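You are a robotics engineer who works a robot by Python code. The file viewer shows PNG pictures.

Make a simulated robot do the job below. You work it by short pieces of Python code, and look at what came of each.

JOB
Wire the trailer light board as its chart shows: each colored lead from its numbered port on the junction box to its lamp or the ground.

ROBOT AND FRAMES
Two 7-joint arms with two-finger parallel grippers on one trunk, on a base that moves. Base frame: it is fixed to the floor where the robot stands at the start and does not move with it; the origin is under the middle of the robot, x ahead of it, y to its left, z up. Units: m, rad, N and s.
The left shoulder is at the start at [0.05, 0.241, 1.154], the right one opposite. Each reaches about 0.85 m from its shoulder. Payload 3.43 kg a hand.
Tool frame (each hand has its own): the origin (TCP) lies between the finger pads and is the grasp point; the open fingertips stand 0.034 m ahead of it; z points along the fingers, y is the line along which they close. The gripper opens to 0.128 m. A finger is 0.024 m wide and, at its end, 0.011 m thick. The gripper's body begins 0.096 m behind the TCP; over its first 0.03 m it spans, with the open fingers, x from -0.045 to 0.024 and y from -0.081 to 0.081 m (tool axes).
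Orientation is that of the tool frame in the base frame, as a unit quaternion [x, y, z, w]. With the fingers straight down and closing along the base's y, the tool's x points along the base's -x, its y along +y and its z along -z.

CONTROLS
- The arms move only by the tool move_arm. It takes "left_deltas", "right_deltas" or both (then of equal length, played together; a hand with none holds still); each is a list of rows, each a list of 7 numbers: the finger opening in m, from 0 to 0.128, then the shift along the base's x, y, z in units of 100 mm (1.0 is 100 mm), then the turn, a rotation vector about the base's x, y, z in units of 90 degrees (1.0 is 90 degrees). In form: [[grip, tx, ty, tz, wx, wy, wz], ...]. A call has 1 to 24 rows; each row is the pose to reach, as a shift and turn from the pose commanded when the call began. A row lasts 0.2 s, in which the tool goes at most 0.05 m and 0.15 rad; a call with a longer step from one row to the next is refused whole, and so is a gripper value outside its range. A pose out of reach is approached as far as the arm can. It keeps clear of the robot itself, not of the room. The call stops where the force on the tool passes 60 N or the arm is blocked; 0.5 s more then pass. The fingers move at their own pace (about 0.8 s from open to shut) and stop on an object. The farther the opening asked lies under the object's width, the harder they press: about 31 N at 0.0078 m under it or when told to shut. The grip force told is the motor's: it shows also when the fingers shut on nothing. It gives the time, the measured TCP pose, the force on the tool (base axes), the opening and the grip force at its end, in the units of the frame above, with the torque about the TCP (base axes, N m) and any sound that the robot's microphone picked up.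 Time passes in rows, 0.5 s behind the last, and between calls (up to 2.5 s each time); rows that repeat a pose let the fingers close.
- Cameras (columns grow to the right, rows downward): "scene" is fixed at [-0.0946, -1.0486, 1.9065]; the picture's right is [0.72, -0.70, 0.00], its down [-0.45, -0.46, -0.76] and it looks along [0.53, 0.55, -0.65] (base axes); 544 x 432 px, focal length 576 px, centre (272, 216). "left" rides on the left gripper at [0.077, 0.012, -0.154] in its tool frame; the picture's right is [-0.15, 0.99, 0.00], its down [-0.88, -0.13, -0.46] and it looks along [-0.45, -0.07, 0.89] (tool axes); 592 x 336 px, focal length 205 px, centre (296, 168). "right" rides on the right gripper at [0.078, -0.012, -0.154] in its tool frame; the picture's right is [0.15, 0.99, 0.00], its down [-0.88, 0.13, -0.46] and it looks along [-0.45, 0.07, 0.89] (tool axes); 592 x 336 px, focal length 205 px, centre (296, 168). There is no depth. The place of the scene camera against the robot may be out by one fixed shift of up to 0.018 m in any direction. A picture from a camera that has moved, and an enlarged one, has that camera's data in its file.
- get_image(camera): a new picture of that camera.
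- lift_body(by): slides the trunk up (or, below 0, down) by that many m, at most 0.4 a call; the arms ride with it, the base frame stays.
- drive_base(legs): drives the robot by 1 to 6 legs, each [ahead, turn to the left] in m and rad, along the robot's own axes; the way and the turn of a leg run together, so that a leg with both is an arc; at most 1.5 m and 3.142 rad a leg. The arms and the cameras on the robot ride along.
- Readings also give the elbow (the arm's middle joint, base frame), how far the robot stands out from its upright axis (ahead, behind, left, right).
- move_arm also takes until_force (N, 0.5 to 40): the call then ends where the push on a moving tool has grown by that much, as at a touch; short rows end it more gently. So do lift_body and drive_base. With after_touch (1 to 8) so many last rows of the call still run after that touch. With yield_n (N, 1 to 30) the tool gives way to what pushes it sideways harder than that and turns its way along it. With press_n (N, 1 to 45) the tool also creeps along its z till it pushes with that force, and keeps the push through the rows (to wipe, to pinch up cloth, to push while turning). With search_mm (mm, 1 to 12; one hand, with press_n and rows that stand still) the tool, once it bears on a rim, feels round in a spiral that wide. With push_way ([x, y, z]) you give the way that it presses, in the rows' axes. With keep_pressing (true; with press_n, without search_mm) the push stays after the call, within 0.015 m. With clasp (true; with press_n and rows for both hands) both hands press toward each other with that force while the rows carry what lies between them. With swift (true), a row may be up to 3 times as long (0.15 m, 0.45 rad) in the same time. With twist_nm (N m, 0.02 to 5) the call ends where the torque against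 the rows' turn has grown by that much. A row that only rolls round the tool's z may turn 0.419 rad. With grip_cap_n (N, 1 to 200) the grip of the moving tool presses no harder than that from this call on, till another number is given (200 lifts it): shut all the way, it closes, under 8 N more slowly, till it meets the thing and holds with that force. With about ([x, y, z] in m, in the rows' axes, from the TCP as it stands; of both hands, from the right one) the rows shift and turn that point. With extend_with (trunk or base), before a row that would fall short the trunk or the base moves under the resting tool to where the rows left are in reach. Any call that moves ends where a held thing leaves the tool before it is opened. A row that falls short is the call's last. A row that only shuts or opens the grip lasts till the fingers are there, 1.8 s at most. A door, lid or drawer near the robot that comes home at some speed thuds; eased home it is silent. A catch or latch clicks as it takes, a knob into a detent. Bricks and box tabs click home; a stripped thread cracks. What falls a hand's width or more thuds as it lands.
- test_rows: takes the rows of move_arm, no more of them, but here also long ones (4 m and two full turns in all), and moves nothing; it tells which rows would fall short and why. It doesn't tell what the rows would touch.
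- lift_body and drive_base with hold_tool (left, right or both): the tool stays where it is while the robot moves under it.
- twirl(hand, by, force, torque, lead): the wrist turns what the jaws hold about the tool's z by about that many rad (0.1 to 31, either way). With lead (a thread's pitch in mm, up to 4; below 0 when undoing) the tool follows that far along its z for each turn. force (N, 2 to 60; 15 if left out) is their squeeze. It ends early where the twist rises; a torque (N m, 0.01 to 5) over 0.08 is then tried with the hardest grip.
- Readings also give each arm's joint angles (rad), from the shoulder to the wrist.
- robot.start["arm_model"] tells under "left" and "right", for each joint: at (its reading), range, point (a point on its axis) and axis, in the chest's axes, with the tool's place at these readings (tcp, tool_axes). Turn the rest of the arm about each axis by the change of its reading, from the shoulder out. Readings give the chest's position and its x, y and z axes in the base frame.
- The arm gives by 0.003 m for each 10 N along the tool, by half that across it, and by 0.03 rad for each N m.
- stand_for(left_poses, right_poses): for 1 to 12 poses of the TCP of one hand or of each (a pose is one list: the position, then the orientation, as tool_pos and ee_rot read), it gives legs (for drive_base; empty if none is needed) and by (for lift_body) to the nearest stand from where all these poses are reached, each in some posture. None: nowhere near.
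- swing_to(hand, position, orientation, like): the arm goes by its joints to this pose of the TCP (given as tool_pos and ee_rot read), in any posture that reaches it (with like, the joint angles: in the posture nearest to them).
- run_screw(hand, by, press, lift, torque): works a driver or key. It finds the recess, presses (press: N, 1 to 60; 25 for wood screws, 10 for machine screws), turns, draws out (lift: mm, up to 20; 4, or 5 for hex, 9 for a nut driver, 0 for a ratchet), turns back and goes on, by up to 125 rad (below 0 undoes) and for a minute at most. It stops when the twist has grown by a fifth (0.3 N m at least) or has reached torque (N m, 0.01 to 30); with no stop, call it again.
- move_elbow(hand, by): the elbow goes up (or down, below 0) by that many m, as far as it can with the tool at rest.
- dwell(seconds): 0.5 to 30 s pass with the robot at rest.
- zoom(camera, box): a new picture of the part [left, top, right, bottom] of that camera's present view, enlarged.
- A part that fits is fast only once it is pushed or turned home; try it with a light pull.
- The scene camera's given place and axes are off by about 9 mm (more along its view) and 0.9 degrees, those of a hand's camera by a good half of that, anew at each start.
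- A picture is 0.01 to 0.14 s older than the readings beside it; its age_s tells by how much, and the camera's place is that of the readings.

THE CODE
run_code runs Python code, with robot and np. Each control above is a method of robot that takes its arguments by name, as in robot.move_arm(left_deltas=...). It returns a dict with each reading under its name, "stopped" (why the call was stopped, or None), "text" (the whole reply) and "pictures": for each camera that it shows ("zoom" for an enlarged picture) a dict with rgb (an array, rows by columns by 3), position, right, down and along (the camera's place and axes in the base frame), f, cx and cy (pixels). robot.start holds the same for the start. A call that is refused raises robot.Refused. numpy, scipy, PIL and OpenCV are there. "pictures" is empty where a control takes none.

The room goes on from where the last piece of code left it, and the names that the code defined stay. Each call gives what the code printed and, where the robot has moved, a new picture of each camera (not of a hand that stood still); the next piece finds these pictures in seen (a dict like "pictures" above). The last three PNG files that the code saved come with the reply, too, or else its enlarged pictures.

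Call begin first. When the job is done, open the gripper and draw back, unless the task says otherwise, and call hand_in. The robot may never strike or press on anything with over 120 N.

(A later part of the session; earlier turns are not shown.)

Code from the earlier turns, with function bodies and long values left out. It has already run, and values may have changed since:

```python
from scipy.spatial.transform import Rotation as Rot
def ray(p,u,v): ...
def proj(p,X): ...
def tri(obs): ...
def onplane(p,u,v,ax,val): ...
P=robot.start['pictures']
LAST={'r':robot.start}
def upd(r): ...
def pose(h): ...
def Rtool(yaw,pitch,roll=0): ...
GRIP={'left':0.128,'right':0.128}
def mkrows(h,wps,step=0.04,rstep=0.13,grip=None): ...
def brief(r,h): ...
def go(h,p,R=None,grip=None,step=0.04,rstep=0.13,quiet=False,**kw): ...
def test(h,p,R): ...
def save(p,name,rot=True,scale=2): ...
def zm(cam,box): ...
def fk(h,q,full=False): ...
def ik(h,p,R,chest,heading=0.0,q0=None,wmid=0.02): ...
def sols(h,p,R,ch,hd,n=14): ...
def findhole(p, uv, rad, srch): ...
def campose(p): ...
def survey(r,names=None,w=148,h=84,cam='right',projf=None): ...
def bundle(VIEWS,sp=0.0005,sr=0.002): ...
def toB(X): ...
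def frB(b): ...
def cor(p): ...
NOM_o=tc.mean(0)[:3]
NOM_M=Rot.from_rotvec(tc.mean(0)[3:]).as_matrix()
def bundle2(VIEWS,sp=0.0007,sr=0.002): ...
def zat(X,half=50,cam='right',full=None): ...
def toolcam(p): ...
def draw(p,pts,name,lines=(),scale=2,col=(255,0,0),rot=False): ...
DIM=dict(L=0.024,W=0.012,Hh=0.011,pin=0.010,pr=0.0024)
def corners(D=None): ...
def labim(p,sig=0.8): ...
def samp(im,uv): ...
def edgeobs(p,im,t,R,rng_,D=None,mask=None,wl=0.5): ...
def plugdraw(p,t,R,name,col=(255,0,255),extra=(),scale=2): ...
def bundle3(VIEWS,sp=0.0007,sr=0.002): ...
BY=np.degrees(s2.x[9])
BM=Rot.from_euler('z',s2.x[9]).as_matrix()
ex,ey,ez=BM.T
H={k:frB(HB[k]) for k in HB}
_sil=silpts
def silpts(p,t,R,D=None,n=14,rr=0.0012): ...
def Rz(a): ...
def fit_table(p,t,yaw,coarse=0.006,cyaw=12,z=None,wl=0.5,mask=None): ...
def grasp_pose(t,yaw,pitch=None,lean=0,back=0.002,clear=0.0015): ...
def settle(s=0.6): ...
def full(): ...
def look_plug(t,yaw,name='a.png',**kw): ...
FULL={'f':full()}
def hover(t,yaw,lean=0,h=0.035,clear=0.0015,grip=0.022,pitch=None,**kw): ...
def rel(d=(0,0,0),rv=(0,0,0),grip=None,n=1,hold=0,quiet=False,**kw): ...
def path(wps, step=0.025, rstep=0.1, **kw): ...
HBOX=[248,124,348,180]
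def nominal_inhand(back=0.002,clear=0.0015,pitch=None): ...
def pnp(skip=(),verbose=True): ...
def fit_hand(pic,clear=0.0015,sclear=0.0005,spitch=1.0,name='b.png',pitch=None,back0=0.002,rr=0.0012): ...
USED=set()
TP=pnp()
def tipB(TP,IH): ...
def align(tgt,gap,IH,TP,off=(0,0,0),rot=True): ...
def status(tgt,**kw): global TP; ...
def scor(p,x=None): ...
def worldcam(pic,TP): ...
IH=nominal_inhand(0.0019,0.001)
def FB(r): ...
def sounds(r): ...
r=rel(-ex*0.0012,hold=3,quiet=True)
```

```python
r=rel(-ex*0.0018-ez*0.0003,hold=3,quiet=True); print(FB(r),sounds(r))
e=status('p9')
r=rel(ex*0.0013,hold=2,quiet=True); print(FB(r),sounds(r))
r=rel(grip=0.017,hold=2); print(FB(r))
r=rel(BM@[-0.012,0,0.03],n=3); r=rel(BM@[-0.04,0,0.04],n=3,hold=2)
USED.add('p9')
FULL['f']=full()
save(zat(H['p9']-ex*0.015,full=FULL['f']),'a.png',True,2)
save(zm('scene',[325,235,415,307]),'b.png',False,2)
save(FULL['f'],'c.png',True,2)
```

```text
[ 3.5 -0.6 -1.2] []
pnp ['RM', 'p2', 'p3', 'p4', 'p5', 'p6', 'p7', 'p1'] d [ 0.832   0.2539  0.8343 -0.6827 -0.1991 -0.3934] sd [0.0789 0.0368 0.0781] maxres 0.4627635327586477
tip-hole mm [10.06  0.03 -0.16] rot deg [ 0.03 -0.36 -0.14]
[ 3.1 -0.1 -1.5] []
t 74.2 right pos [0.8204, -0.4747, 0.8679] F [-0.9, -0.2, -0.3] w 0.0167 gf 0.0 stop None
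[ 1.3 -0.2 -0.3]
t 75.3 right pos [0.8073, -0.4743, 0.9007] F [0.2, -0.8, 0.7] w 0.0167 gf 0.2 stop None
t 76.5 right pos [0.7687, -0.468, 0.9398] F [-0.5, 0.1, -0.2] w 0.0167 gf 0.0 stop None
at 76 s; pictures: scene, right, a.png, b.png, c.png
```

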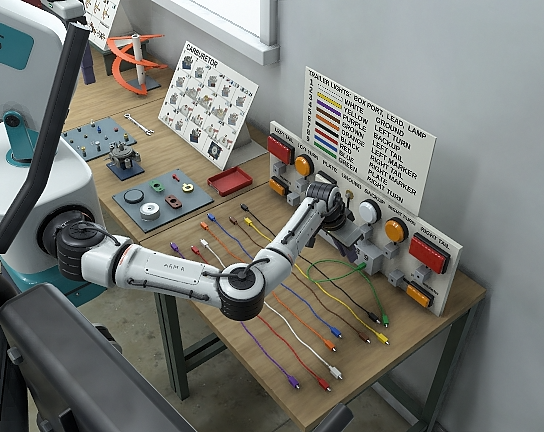

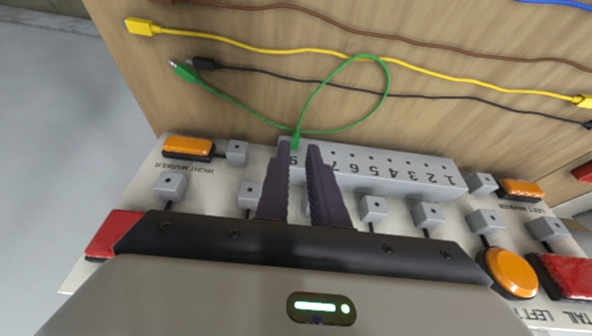

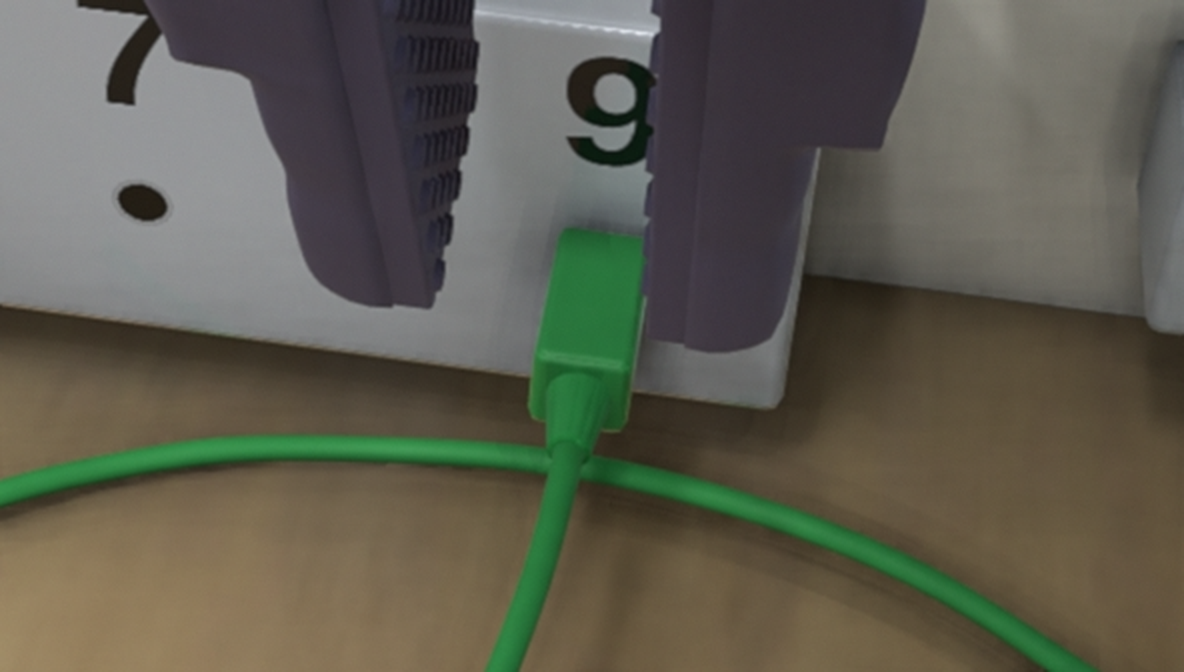

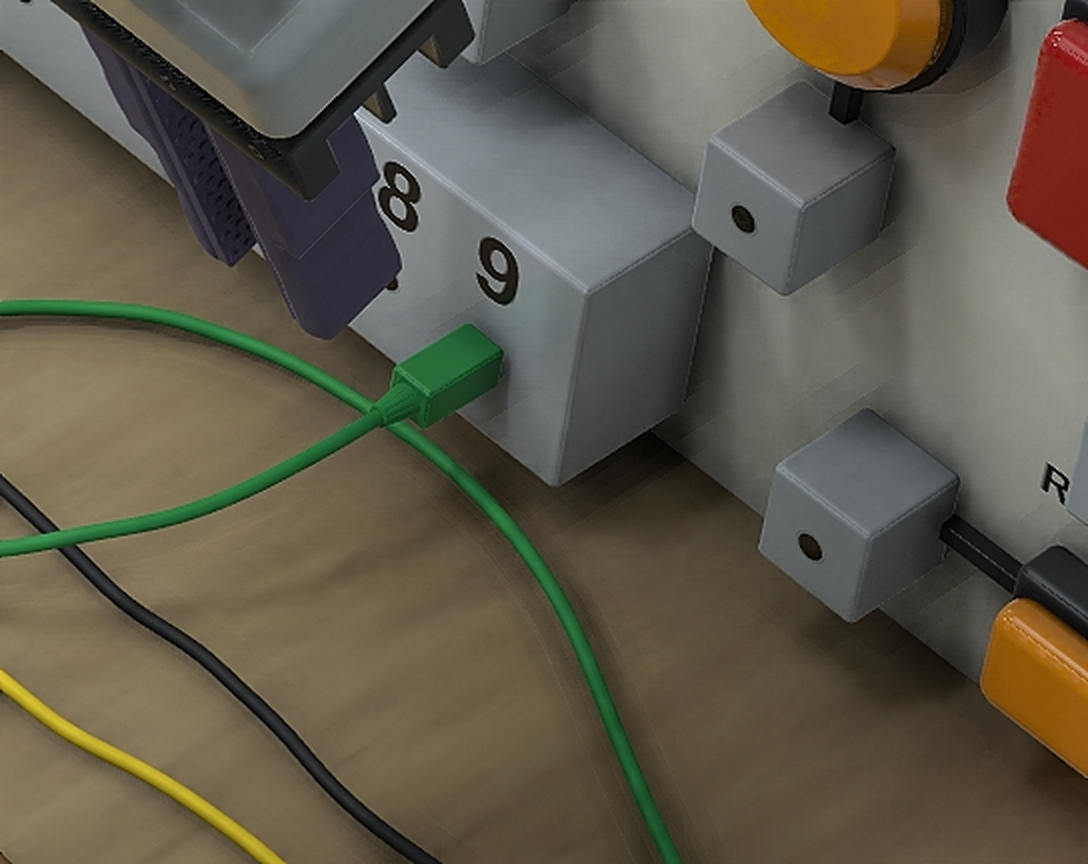

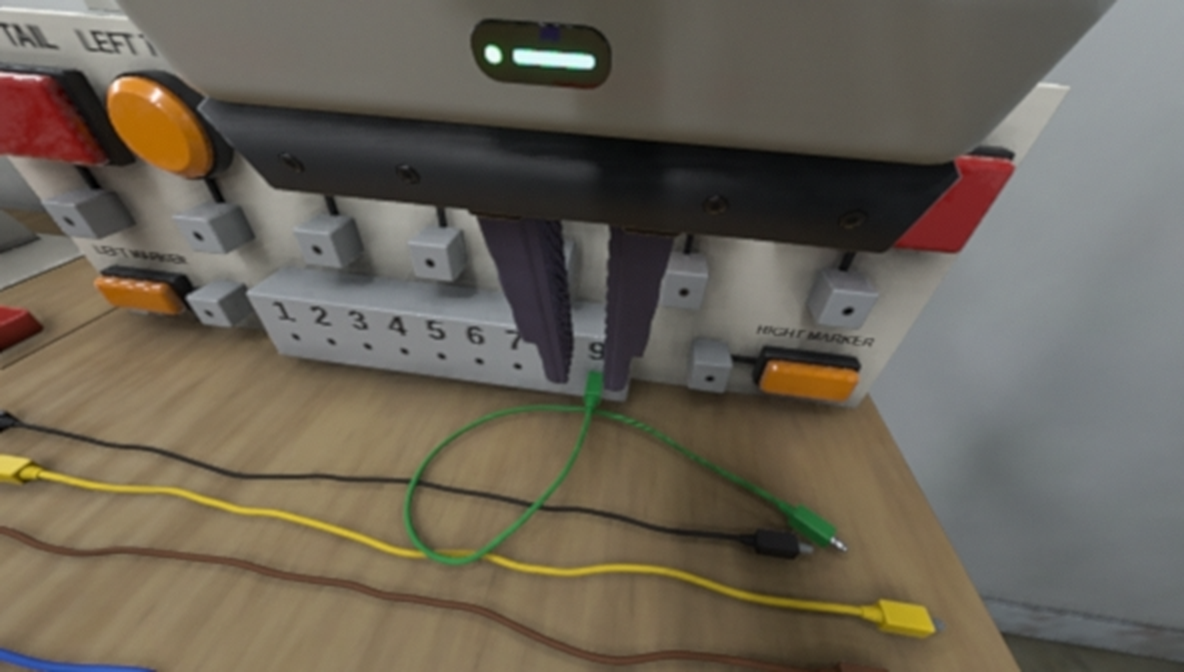

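```python
GRIP['right']=0.022
r=path([((-0.11,-0.08,0.14),0,25),((-0.11,0.15,0.13),60,25),((-0.10,0.27,0.08),90,25)],step=0.04,rstep=0.13); settle(); FULL['f']=full()
t,yaw=look_plug(frB([-0.089,0.308,-0.034]),BY+90,wl=1.0)
hover(t,yaw)
t,yaw=look_plug(t,yaw,coarse=0.003,cyaw=3,wl=1.0)
```

```text
t 81.1 right pos [0.791, -0.0784, 0.9175] F [-0.2, -0.2, -0.5] w 0.0217 gf 0.0 stop None
plug [-89.2942 306.8738 -34.    ] yawB 90.2 err 0.32
t 82.5 right pos [0.8038, -0.0714, 0.8707] F [1.3, 0.2, -1.0] w 0.0217 gf 0.0 stop None
plug [-89.126  305.6246 -34.    ] yawB 91.1 err 0.29
at 83 s; pictures: scene, right, a.png
```

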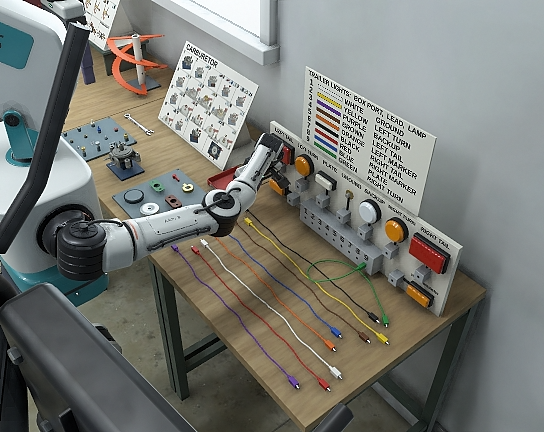

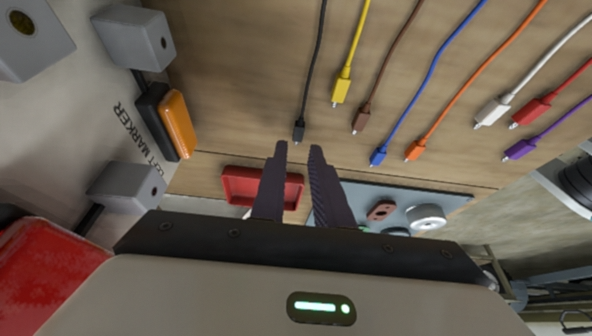

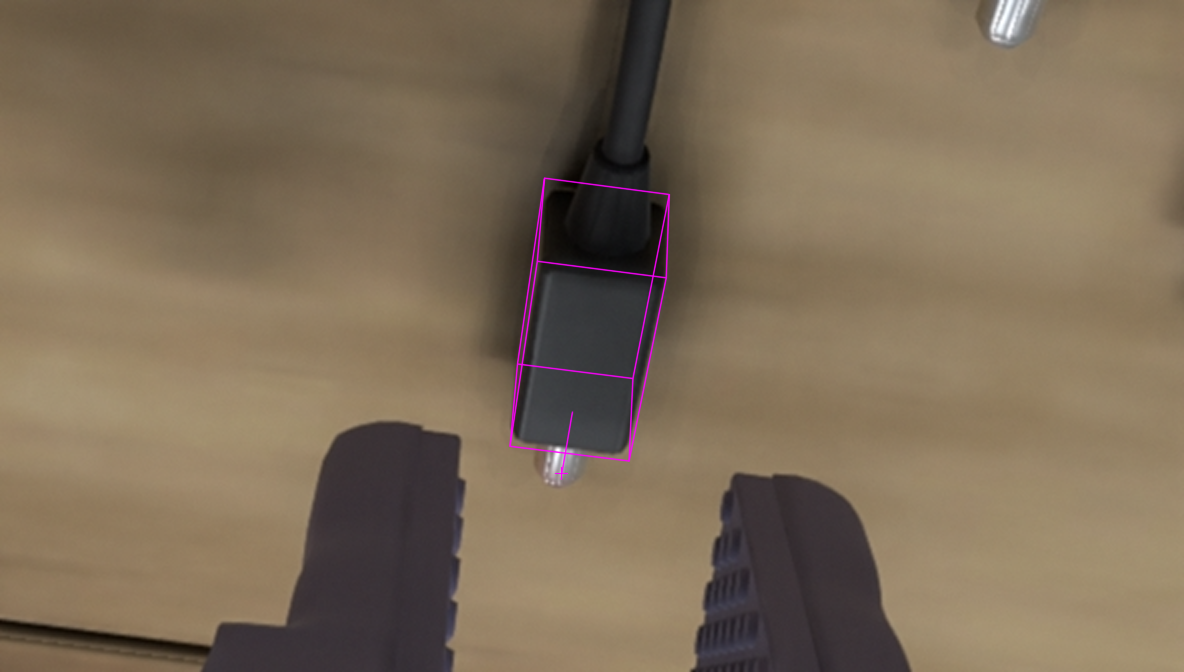

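```python
DIM['pin']=0.010
p_,R_=grasp_pose(t,yaw,clear=0.004)
r=go('right',p_,R_,step=0.008,until_force=4); r=settle(0.5)
p0,_=grasp_pose(t,yaw,clear=0.0)
def zsamp():
    f=robot.get_image(camera='right')['pictures']['right']; o,M=campose(f); Rc=Rot.from_matrix(M@NOM_M.T)
    return LAST['r']['right_tool_pos'][2],(o-Rc.apply(NOM_o))[2]
print('start',(np.array(zsamp())-p0[2])*1000,FB(r))
for i in range(9):
    r=rel([0,0,-0.0007],hold=3,quiet=True); print(i,np.round((np.array(zsamp())-p0[2])*1000,1),FB(r))
    if FB(r)[2]>2.5: break
save(zm('right',HBOX),'a.png',False,2)
```

```text
t 84.8 right pos [0.8042, -0.0731, 0.8374] F [0.4, -0.1, 0.2] w 0.0217 gf 0.0 stop None
start [3.7518 2.871 ] [-0.3 -0.3 -0.2]
0 [2.8 2.2] [-0.3  0.2  0.1]
1 [2.6 1.9] [-0.4 -0.1  1.5]
2 [2.6 1.9] [-0.3  0.3  2. ]
3 [2.6 1.9] [-0.4 -0.6  4.2]
at 89 s; pictures: scene, right, a.png
```

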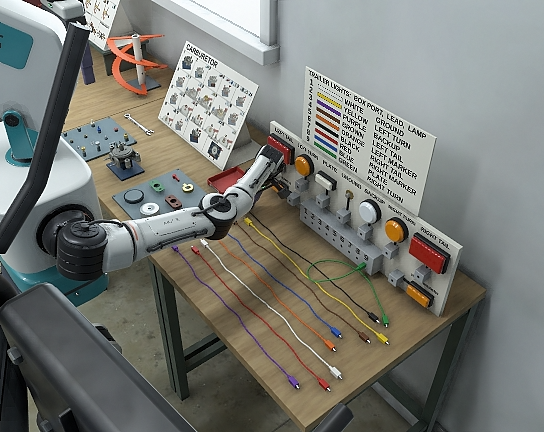

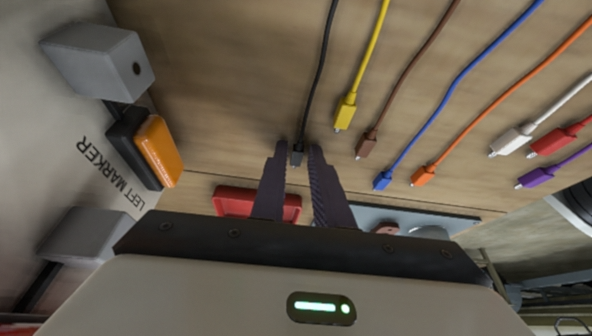

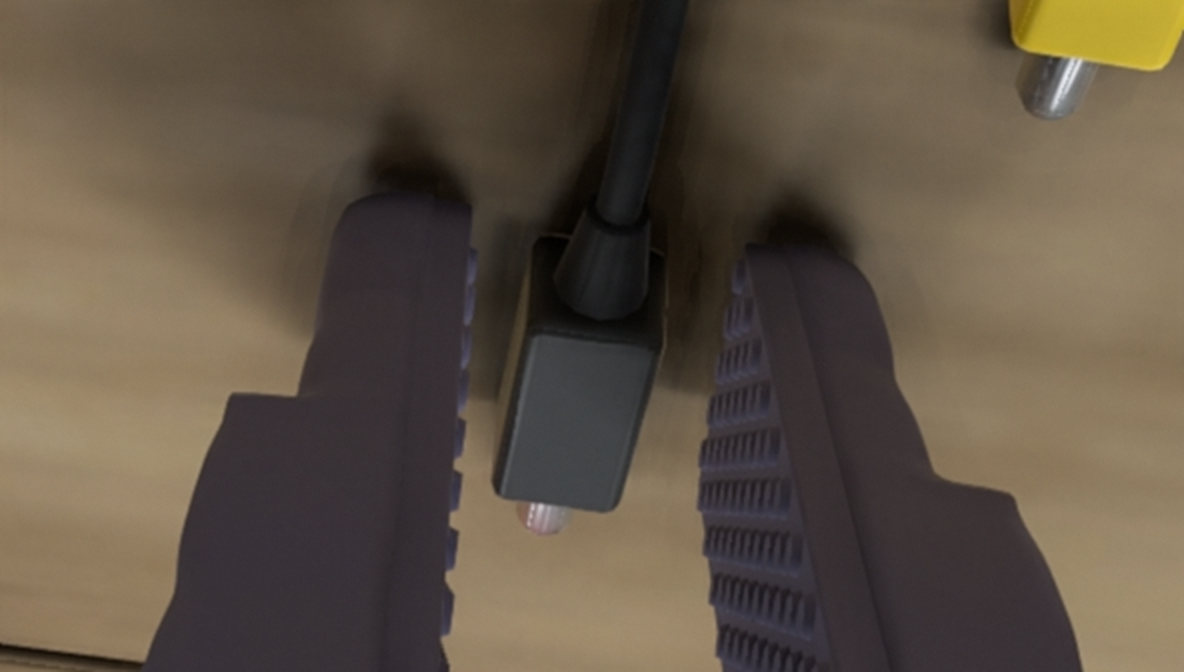

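```python
ZT=0.8001
r=rel([0,0,0.003],hold=3); print(FB(r),(np.array(zsamp())-p0[2])*1000)
Zo=zm('right',HBOX)
r=rel(grip=0.0,hold=2); print(FB(r))
r=rel([0,0,0.03],n=3,hold=3)
Z2=zm('right',HBOX)
IH=fit_hand(Zo,clear=0.0008,sclear=0.00005,spitch=0.1,name='a.png')
IH=fit_hand(Z2,clear=0.0008,sclear=0.00005,spitch=0.1,name='b.png')
```

```text
t 89.8 right pos [0.804, -0.0734, 0.8377] F [-0.5, -0.5, -0.2] w 0.0217 gf 0.1 stop None
[-0.1  0.1  0.2] [3.9518 3.7484]
t 91.0 right pos [0.804, -0.0734, 0.8378] F [-0.7, -0.6, 0.1] w 0.011 gf 31.3 stop None
[-0.1  0.   0.2]
t 92.3 right pos [0.8047, -0.0732, 0.866] F [0.3, -0.3, 0.1] w 0.011 gf 30.7 stop None
inhand back 3.6 clear 0.8 dpitch 0.1 res [1.3 1.5 1.3 1.5 2.1 2.3 1.7 1.7 1.7 2.7 0.9]
inhand back 3.8 clear 0.8 dpitch 0.0 res [2.5 0.9 0.9 0.7 0.7 1.1 1.1 0.7 0.5 1.3 1.7]
at 92 s; pictures: scene, right, a.png, b.png
```

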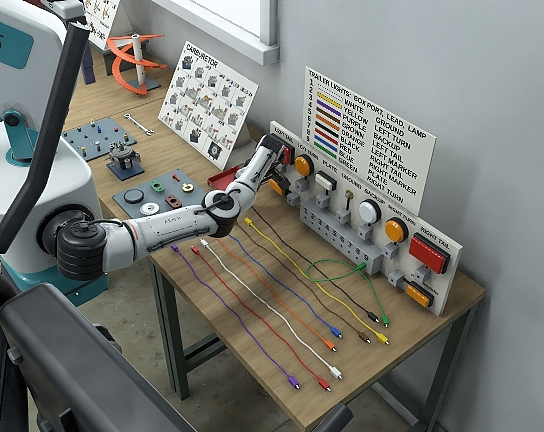

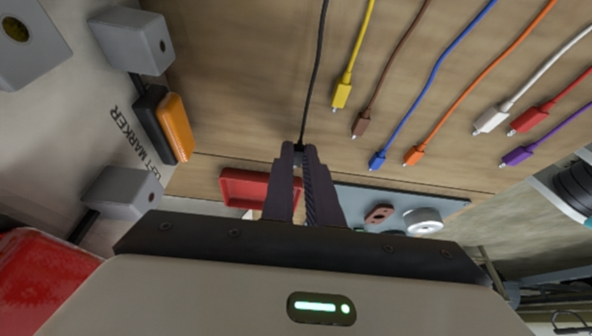

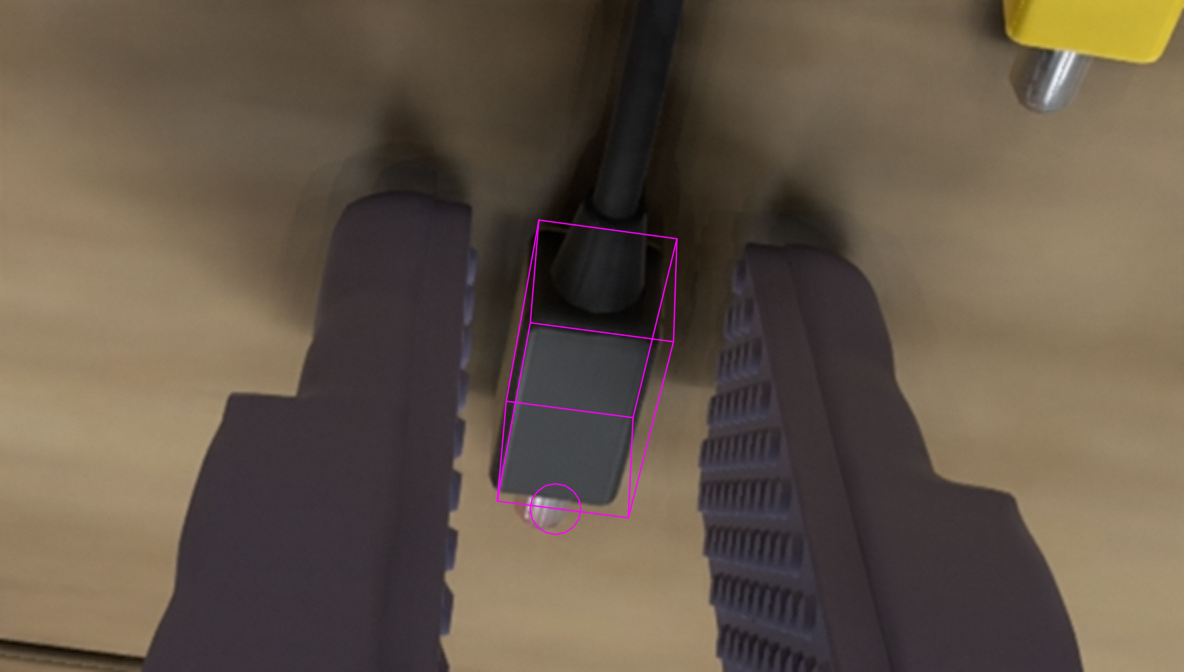

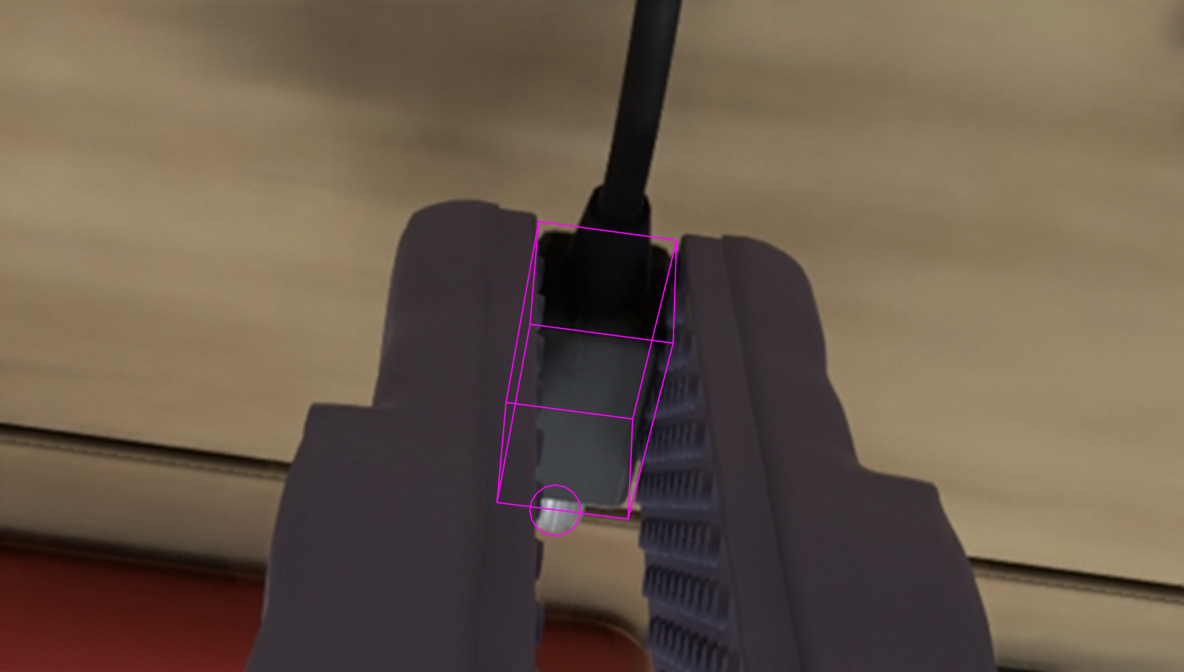

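```python
IH=fit_hand(Z2,clear=0.0008,sclear=0.00005,spitch=0.1,name=None,rr=0.0017)
def tcp_for(tgt,gap,IH,dz=0):
    R=Rot.from_matrix(BM)*IH[1].inv(); return H[tgt]-ex*gap+ez*dz-R.apply(IH[0]+IH[1].apply([DIM['pin'],0,0])),R
def preinsert(tgt):
    global TP
    p_,R_=tcp_for(tgt,0.025,IH,0.004); go('right',p_,R_,step=0.015,quiet=True); settle(0.5)
    e=status(tgt); align(tgt,0.006,IH,TP); settle(0.5); return status(tgt)
r=path([((-0.10,0.23,0.13),80,25),((-0.12,0.10,0.16),40,25),((-0.12,-0.02,0.13),0,25),((-0.09,-0.03,0.07),0,25)])
save(robot.get_image(camera='scene')['pictures']['scene'],'c.png',False,1.5)
e=preinsert('p6')
pic=zm('right',HBOX); fit_hand(pic,clear=0.0008,sclear=0.00005,spitch=0.1,name='a.png',rr=0.0017);
```

```text
inhand back 3.7 clear 0.8 dpitch -0.0 res [ 1.1 -0.3 -0.3 -0.3 -0.5 -0.1 -0.1 -0.3 -0.7  0.1  0.7]
t 98.6 right pos [0.7663, -0.38, 0.9065] F [0.2, -0.3, 0.8] w 0.011 gf 31.2 stop None
pnp ['p7', 'p8', 'RM', 'p1', 'p2', 'p3', 'p4'] d [ 0.0509  0.0628  0.3078 -1.7758 -0.1498 -0.3423] sd [0.0794 0.0617 0.1364] maxres 0.5895174121628433
tip-hole mm [-25.68   2.13   5.45] rot deg [ 0.04 -0.11  0.  ]
t 101.1 right pos [0.8115, -0.3825, 0.868] F [-0.2, 1.1, -0.3] w 0.011 gf 30.9 stop None
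pnp ['p8', 'RM', 'p2', 'p3', 'p4', 'p1'] d [ 0.2409 -0.3626  0.1819 -0.6646 -0.0993 -0.0926] sd [0.0687 0.059  0.1008] maxres 0.2838303219529492
tip-hole mm [-6.44  0.52  0.06] rot deg [ 0.1  -0.1   0.02]
inhand back 3.6 clear 0.8 dpitch 0.0 res [0.9 0.7 1.1 1.1 0.9 1.3 1.1 0.9 0.9 0.9 1.7]
at 102 s; pictures: scene, right, c.png, a.png
```

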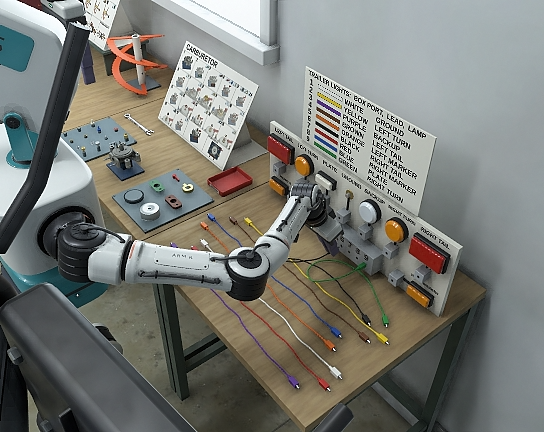

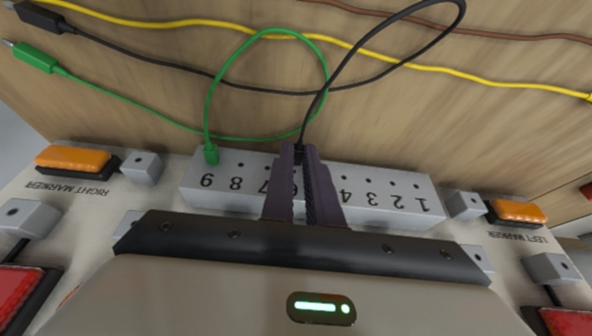

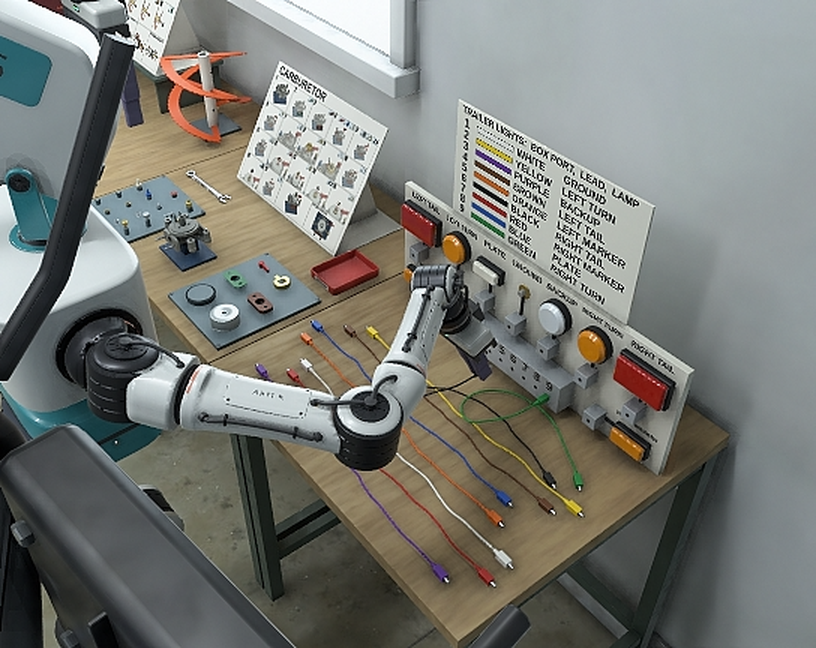

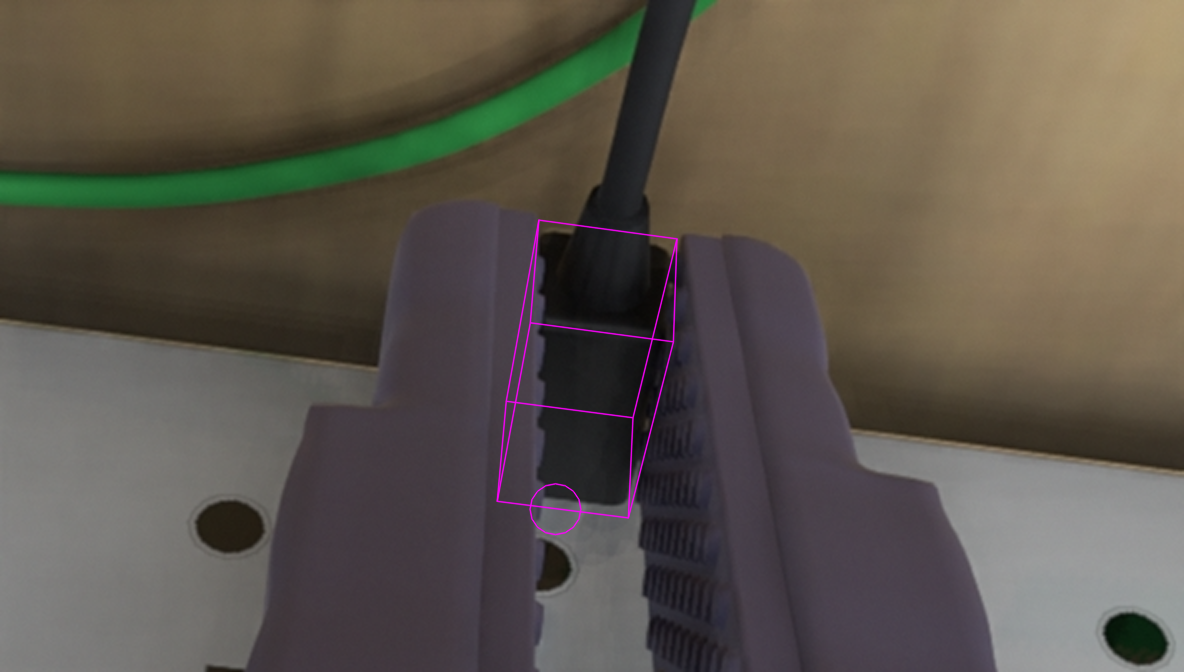

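```python
def heard(r): return [l for l in r['text'].split('\n') if l.startswith('heard')]
def insert(tgt):
    r=align(tgt,0.0015,IH,TP); F0=FB(r); depth=-1.5; snap=False; log=[]
    F=np.zeros(3)
    for i in range(16):
        lat=np.array([0,F[1],F[2]]); lat=np.where(np.abs(lat)>0.9,lat,0)*0.00025; lat=np.clip(lat,-0.0006,0.0006)
        r=rel(BM@(np.array([0.0015,0,0])+lat),hold=3,quiet=True); depth+=1.5; F=FB(r)-F0
        h=heard(r); snap|=any('snap' in x for x in h); log.append((depth,tuple(float(x) for x in np.round(F,1)),*h))
        est=depth+F[0]/2.4
        if r['stopped'] or (est<2.0 and F[0]<-6.5) or np.abs(F[1:]).max()>8: print('ABORT',r['stopped']); break
        if snap and F[0]<-11.5: break
        if F[0]<-17: break
    print(*log,sep='\n'); print('snap',snap)
    return snap,F
def unload_pull(tgt,F):
    r=rel(ex*F[0]/2400,n=2,hold=3,quiet=True); F=FB(r); print(F,heard(r))
    for i in range(4):
        if F[0]>2.0: break
        r=rel(-ex*min(0.0015,(3.2-F[0])/2600),hold=3,quiet=True); F=FB(r); print(F,heard(r))
    e=status(tgt); return e
def release(tgt,w=0.017):
    rel(ex*0.001,hold=1,quiet=True)
    r=rel(grip=w,hold=2,quiet=True); print('open',FB(r),r['right_grip_width'],heard(r))
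    r=rel(BM@[-0.010,0,0.03],n=3,quiet=True); r=rel(BM@[-0.035,0,0.05],n=3,hold=2); print(heard(r))
    USED.add(tgt); FULL['f']=full()
    save(zat(H[tgt]-ex*0.015,half=70,full=FULL['f']),'a.png',True,1.5)
snap,F=insert('p6')
e=status('p6')
if snap:
    e=unload_pull('p6',F)
    if e[0]>9: release('p6')
```

```text
t 102.5 right pos [0.818, -0.3849, 0.8682] F [0.3, -0.7, -0.2] w 0.011 gf 31.6 stop None
(0.0, (-0.5, -0.5, -0.2))
(1.5, (-1.6, 0.4, 0.3))
(3.0, (-3.1, 1.0, 0.4))
(4.5, (-4.4, -0.3, 0.4))
(6.0, (-5.5, -0.3, 0.4))
(7.5, (-7.8, 0.4, 1.3))
(9.0, (-9.8, -0.5, 1.4))
(10.5, (-11.4, 0.3, 1.3))
(12.0, (-8.6, -0.1, 0.9), 'heard: snap')
(13.5, (-9.3, 0.0, -0.2))
(15.0, (-13.1, 0.3, 0.5))
snap True
pnp ['p8', 'RM', 'p3', 'p4', 'p7', 'p1', 'p2', 'LM'] d [ 0.117   0.7777 -0.7576 -1.1631  0.4169 -1.7457] sd [0.0585 0.0335 0.0668] maxres 0.4756579202633282
tip-hole mm [10.36  0.01  0.04] rot deg [0.1  0.98 0.06]
[-2.1  1.2 -1.9] []
[ 0.6  1.5 -2.8] []
[ 3.5  1.9 -3.1] []
pnp ['p8', 'RM', 'p3', 'p4', 'p7', 'p1', 'p2', 'LM'] d [ 0.562   1.0155 -0.56   -0.6821 -0.0664 -0.8154] sd [0.0564 0.0331 0.066 ] maxres 0.5306718014180811
tip-hole mm [10.36  0.01  0.16] rot deg [0.18 0.02 0.11]
open [ 0.1  0.4 -0. ] 0.0171 []
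t 119.6 right pos [0.7823, -0.3816, 0.9498] F [1.0, -0.9, -0.7] w 0.0171 gf 0.1 stop None
[]
at 120 s; pictures: scene, right, a.png
```

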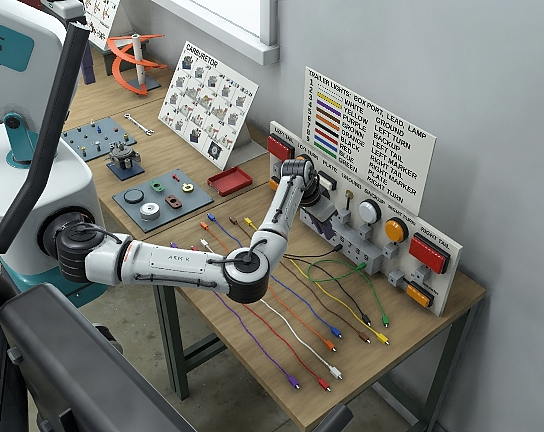

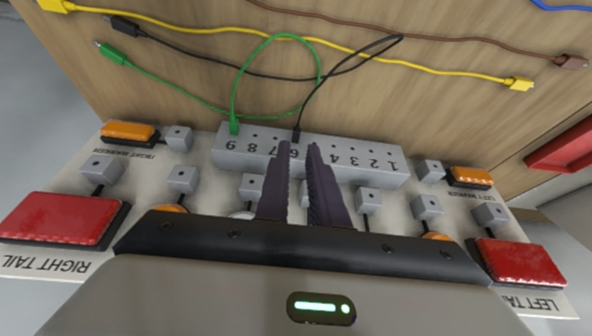

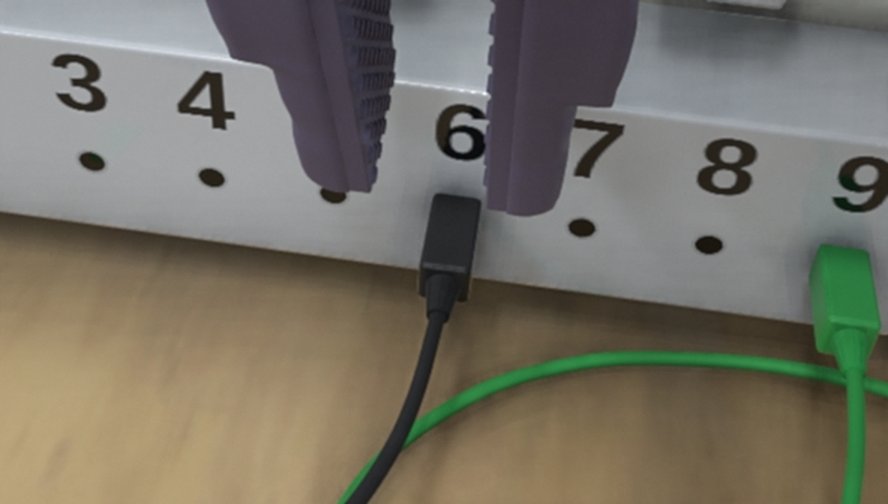

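```python
GRIP['right']=0.022
r=path([((-0.13,-0.08,0.15),-20,25),((-0.16,-0.22,0.14),-70,25),((-0.17,-0.27,0.11),-90,25)],step=0.04,rstep=0.13); settle(); FULL['f']=full()
print(LAST['r']['right_joint angles'],LAST['r']['right_elbow'])
save(FULL['f'],'c.png',False,2)
```

```text
t 124.2 right pos [0.6635, -0.6078, 0.9463] F [-0.3, 0.8, -0.1] w 0.0219 gf 0.1 stop None
[1.442, 0.993, -1.339, 1.21, 1.025, -1.744, 1.723] [0.3741, -0.5214, 1.1341]
at 125 s; pictures: scene, right, c.png
```

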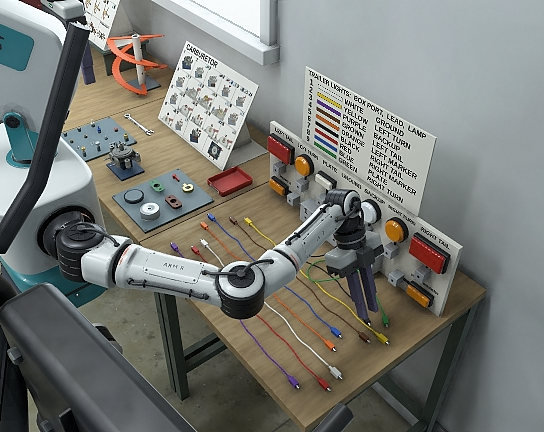

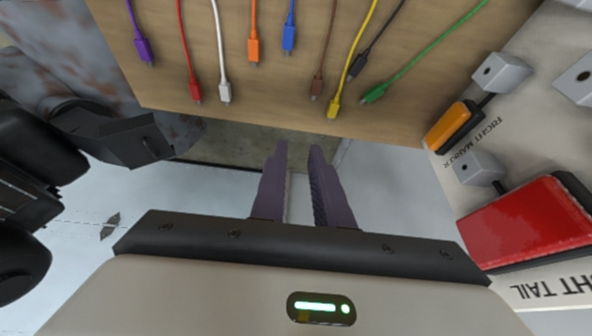

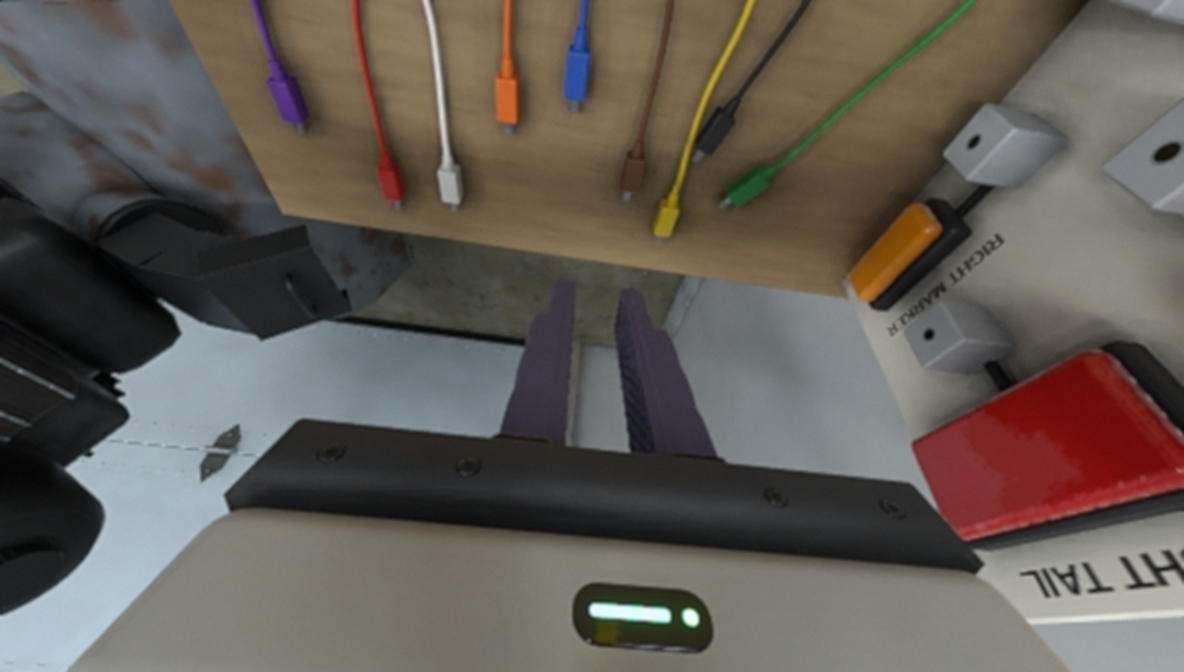

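```python
print(tri([(FULL['f'],149,147),(cor(P['right']),108,37)]))
print(tri([(FULL['f'],152,114),(cor(P['right']),143,37)]))
def guess(u,v,u2,v2):
    a=onplane(FULL['f'],u,v,2,ZT+0.008); b=onplane(FULL['f'],u2,v2,2,ZT+0.008); d=b-a; yaw=np.degrees(np.arctan2(d[1],d[0]))
    c=(a+b)/2; return c+d/np.linalg.norm(d)*0.012,yaw
print('table edge',toB(onplane(FULL['f'],141,106,2,ZT)),toB(onplane(FULL['f'],422,148,2,ZT)))
t,yaw=guess(335,100,332,118)
t,yaw=look_plug(t,yaw)
hover(t,yaw)
t,yaw=look_plug(t,yaw,coarse=0.003,cyaw=3)
```

```text
(array([ 0.2272, -0.9135,  0.6703]), [array([0.6, 1.5]), array([ 1.8, -0.1])])
(array([ 0.2115, -0.869 ,  0.5742]), [array([0.4, 1. ]), array([ 1., -0.])])
table edge [-0.4118 -0.3535 -0.0378] [ 0.0538 -0.353  -0.0378]
plug [-120.6741 -312.214   -31.7623] yawB -89.1 err 0.25
t 126.0 right pos [0.7078, -0.631, 0.8741] F [0.4, -1.2, 0.4] w 0.0219 gf 0.1 stop None
plug [-118.7528 -314.4587  -31.7623] yawB -89.9 err 0.02
at 127 s; pictures: scene, right, a.png
```

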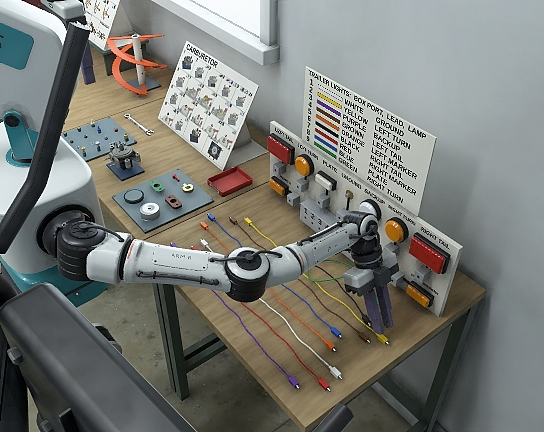

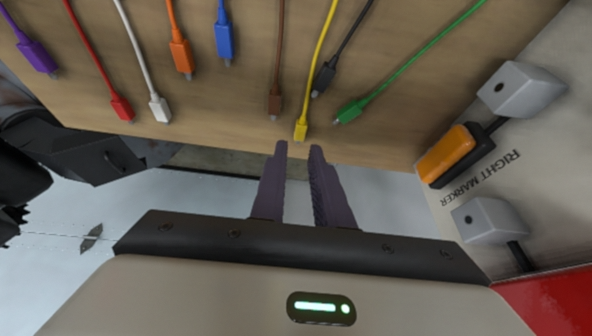

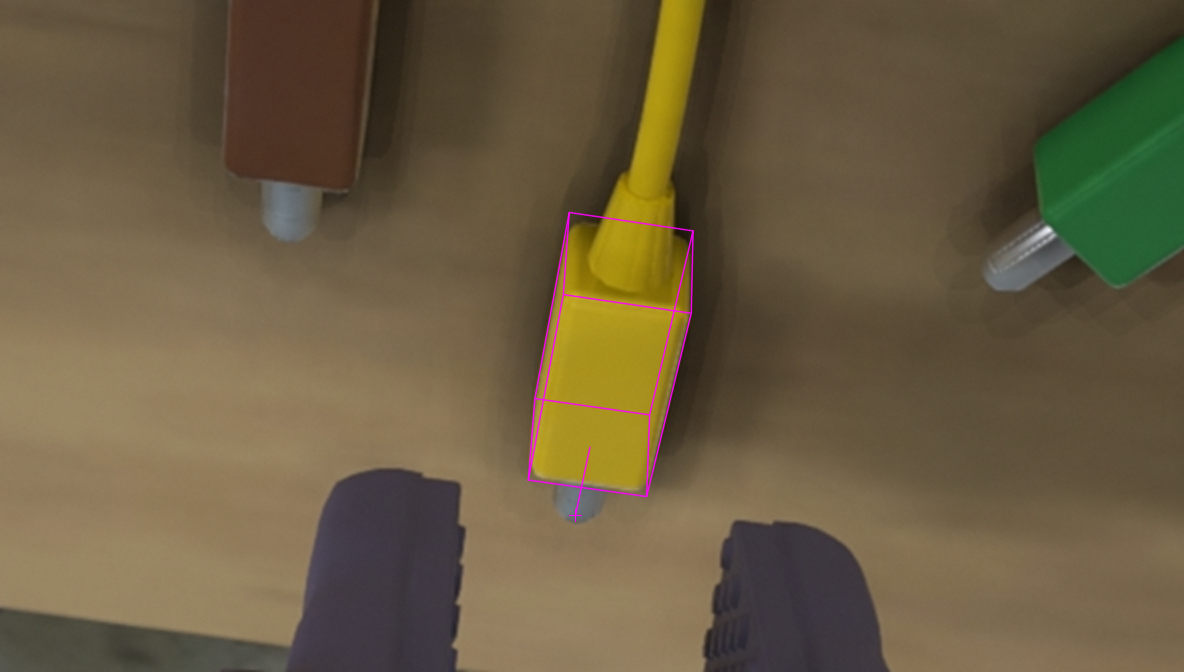

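```python
def silpts(p,t,R,D=None,n=14,rr=0.0016): return _sil(p,t,R,D,n,rr)
def grasp(t,yaw,lift=0.03,pitch=None,back=0.0025):
    global IH,Z2,CL
    p_,R_=grasp_pose(t,yaw,clear=0.003,back=back,pitch=pitch)
    r=go('right',p_,R_,step=0.008,until_force=4,quiet=True); r=settle(0.5); p0,_=grasp_pose(t,yaw,clear=0.0,pitch=pitch)
    if r['stopped'] or FB(r)[2]>2.5: print('early contact',FB(r),(np.array(zsamp())-p0[2])*1000); return False
    F=FB(r)
    for i in range(9):
        if F[2]>1.2: break
        r=rel([0,0,-0.0008],hold=3,quiet=True); F=FB(r)
    zs=(np.array(zsamp())-p0[2])*1000; print('touch',i,F,zs)
    if zs.mean()>2.0: print('touch too high'); return False
    r=rel([0,0,F[2]/1800+0.0007],hold=2,quiet=True); CL=0.0008
    Zo=zm('right',HBOX)
    r=rel(grip=0.0,hold=2); 
    r=rel([0,0,lift],n=3,hold=3)
    Z2=zm('right',HBOX)
    IH=fit_hand(Z2,clear=CL,sclear=0.00005,spitch=0.1,name='b.png',rr=0.0017,pitch=pitch,back0=back)
    return 0.0095<r['right_grip_width']<0.0125
ok=grasp(t,yaw); print(ok)
```

```text
touch 5 [ 0.  -0.4  2.3] [-0.3859 -1.3849]
t 135.6 right pos [0.7112, -0.6307, 0.8365] F [0.1, 0.0, -1.2] w 0.011 gf 30.9 stop None
t 136.9 right pos [0.7107, -0.6279, 0.8674] F [0.7, 0.7, -0.9] w 0.011 gf 30.9 stop None
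inhand back 4.4 clear 0.8 dpitch -0.0 res [-0.7 -0.7 -0.9 -0.9 -1.1 -0.7 -0.9 -0.7 -0.5 -1.5 -1.1]
True
at 137 s; pictures: scene, right, b.png
```

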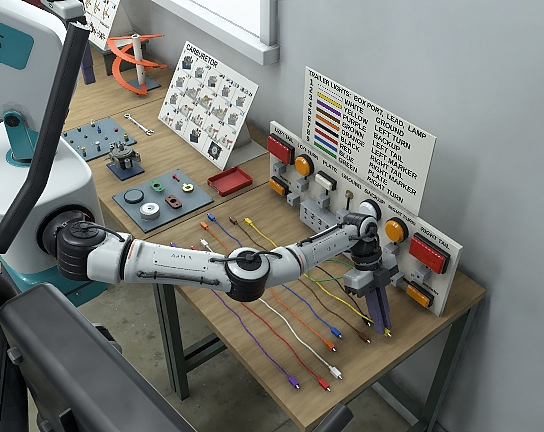

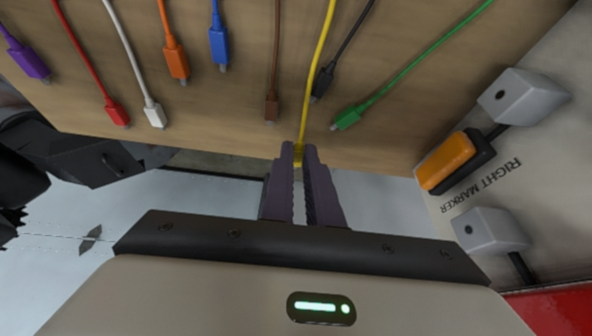

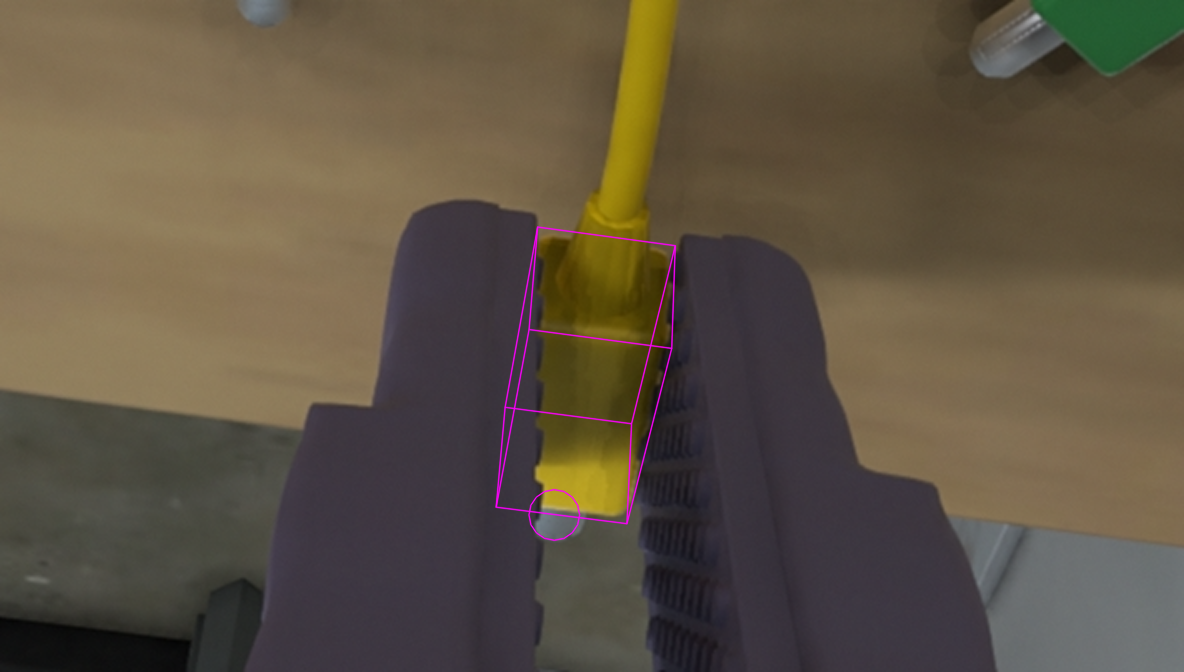

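```python
r=path([((-0.16,-0.24,0.09),-80,25),((-0.20,-0.10,0.15),-50,25)])
save(robot.get_image(camera='scene')['pictures']['scene'],'b.png',False,1.5)
r=path([((-0.18,0.04,0.15),-15,25),((-0.11,0.09,0.09),0,25)]); settle()
save(full(),'c.png',True,2)
```

```text
t 140.0 right pos [0.6506, -0.4346, 0.9879] F [-0.1, -0.1, 0.5] w 0.011 gf 30.7 stop None
t 143.6 right pos [0.7615, -0.2569, 0.9283] F [0.7, -0.3, 1.8] w 0.011 gf 30.8 stop None
at 144 s; pictures: scene, right, b.png, c.png
```

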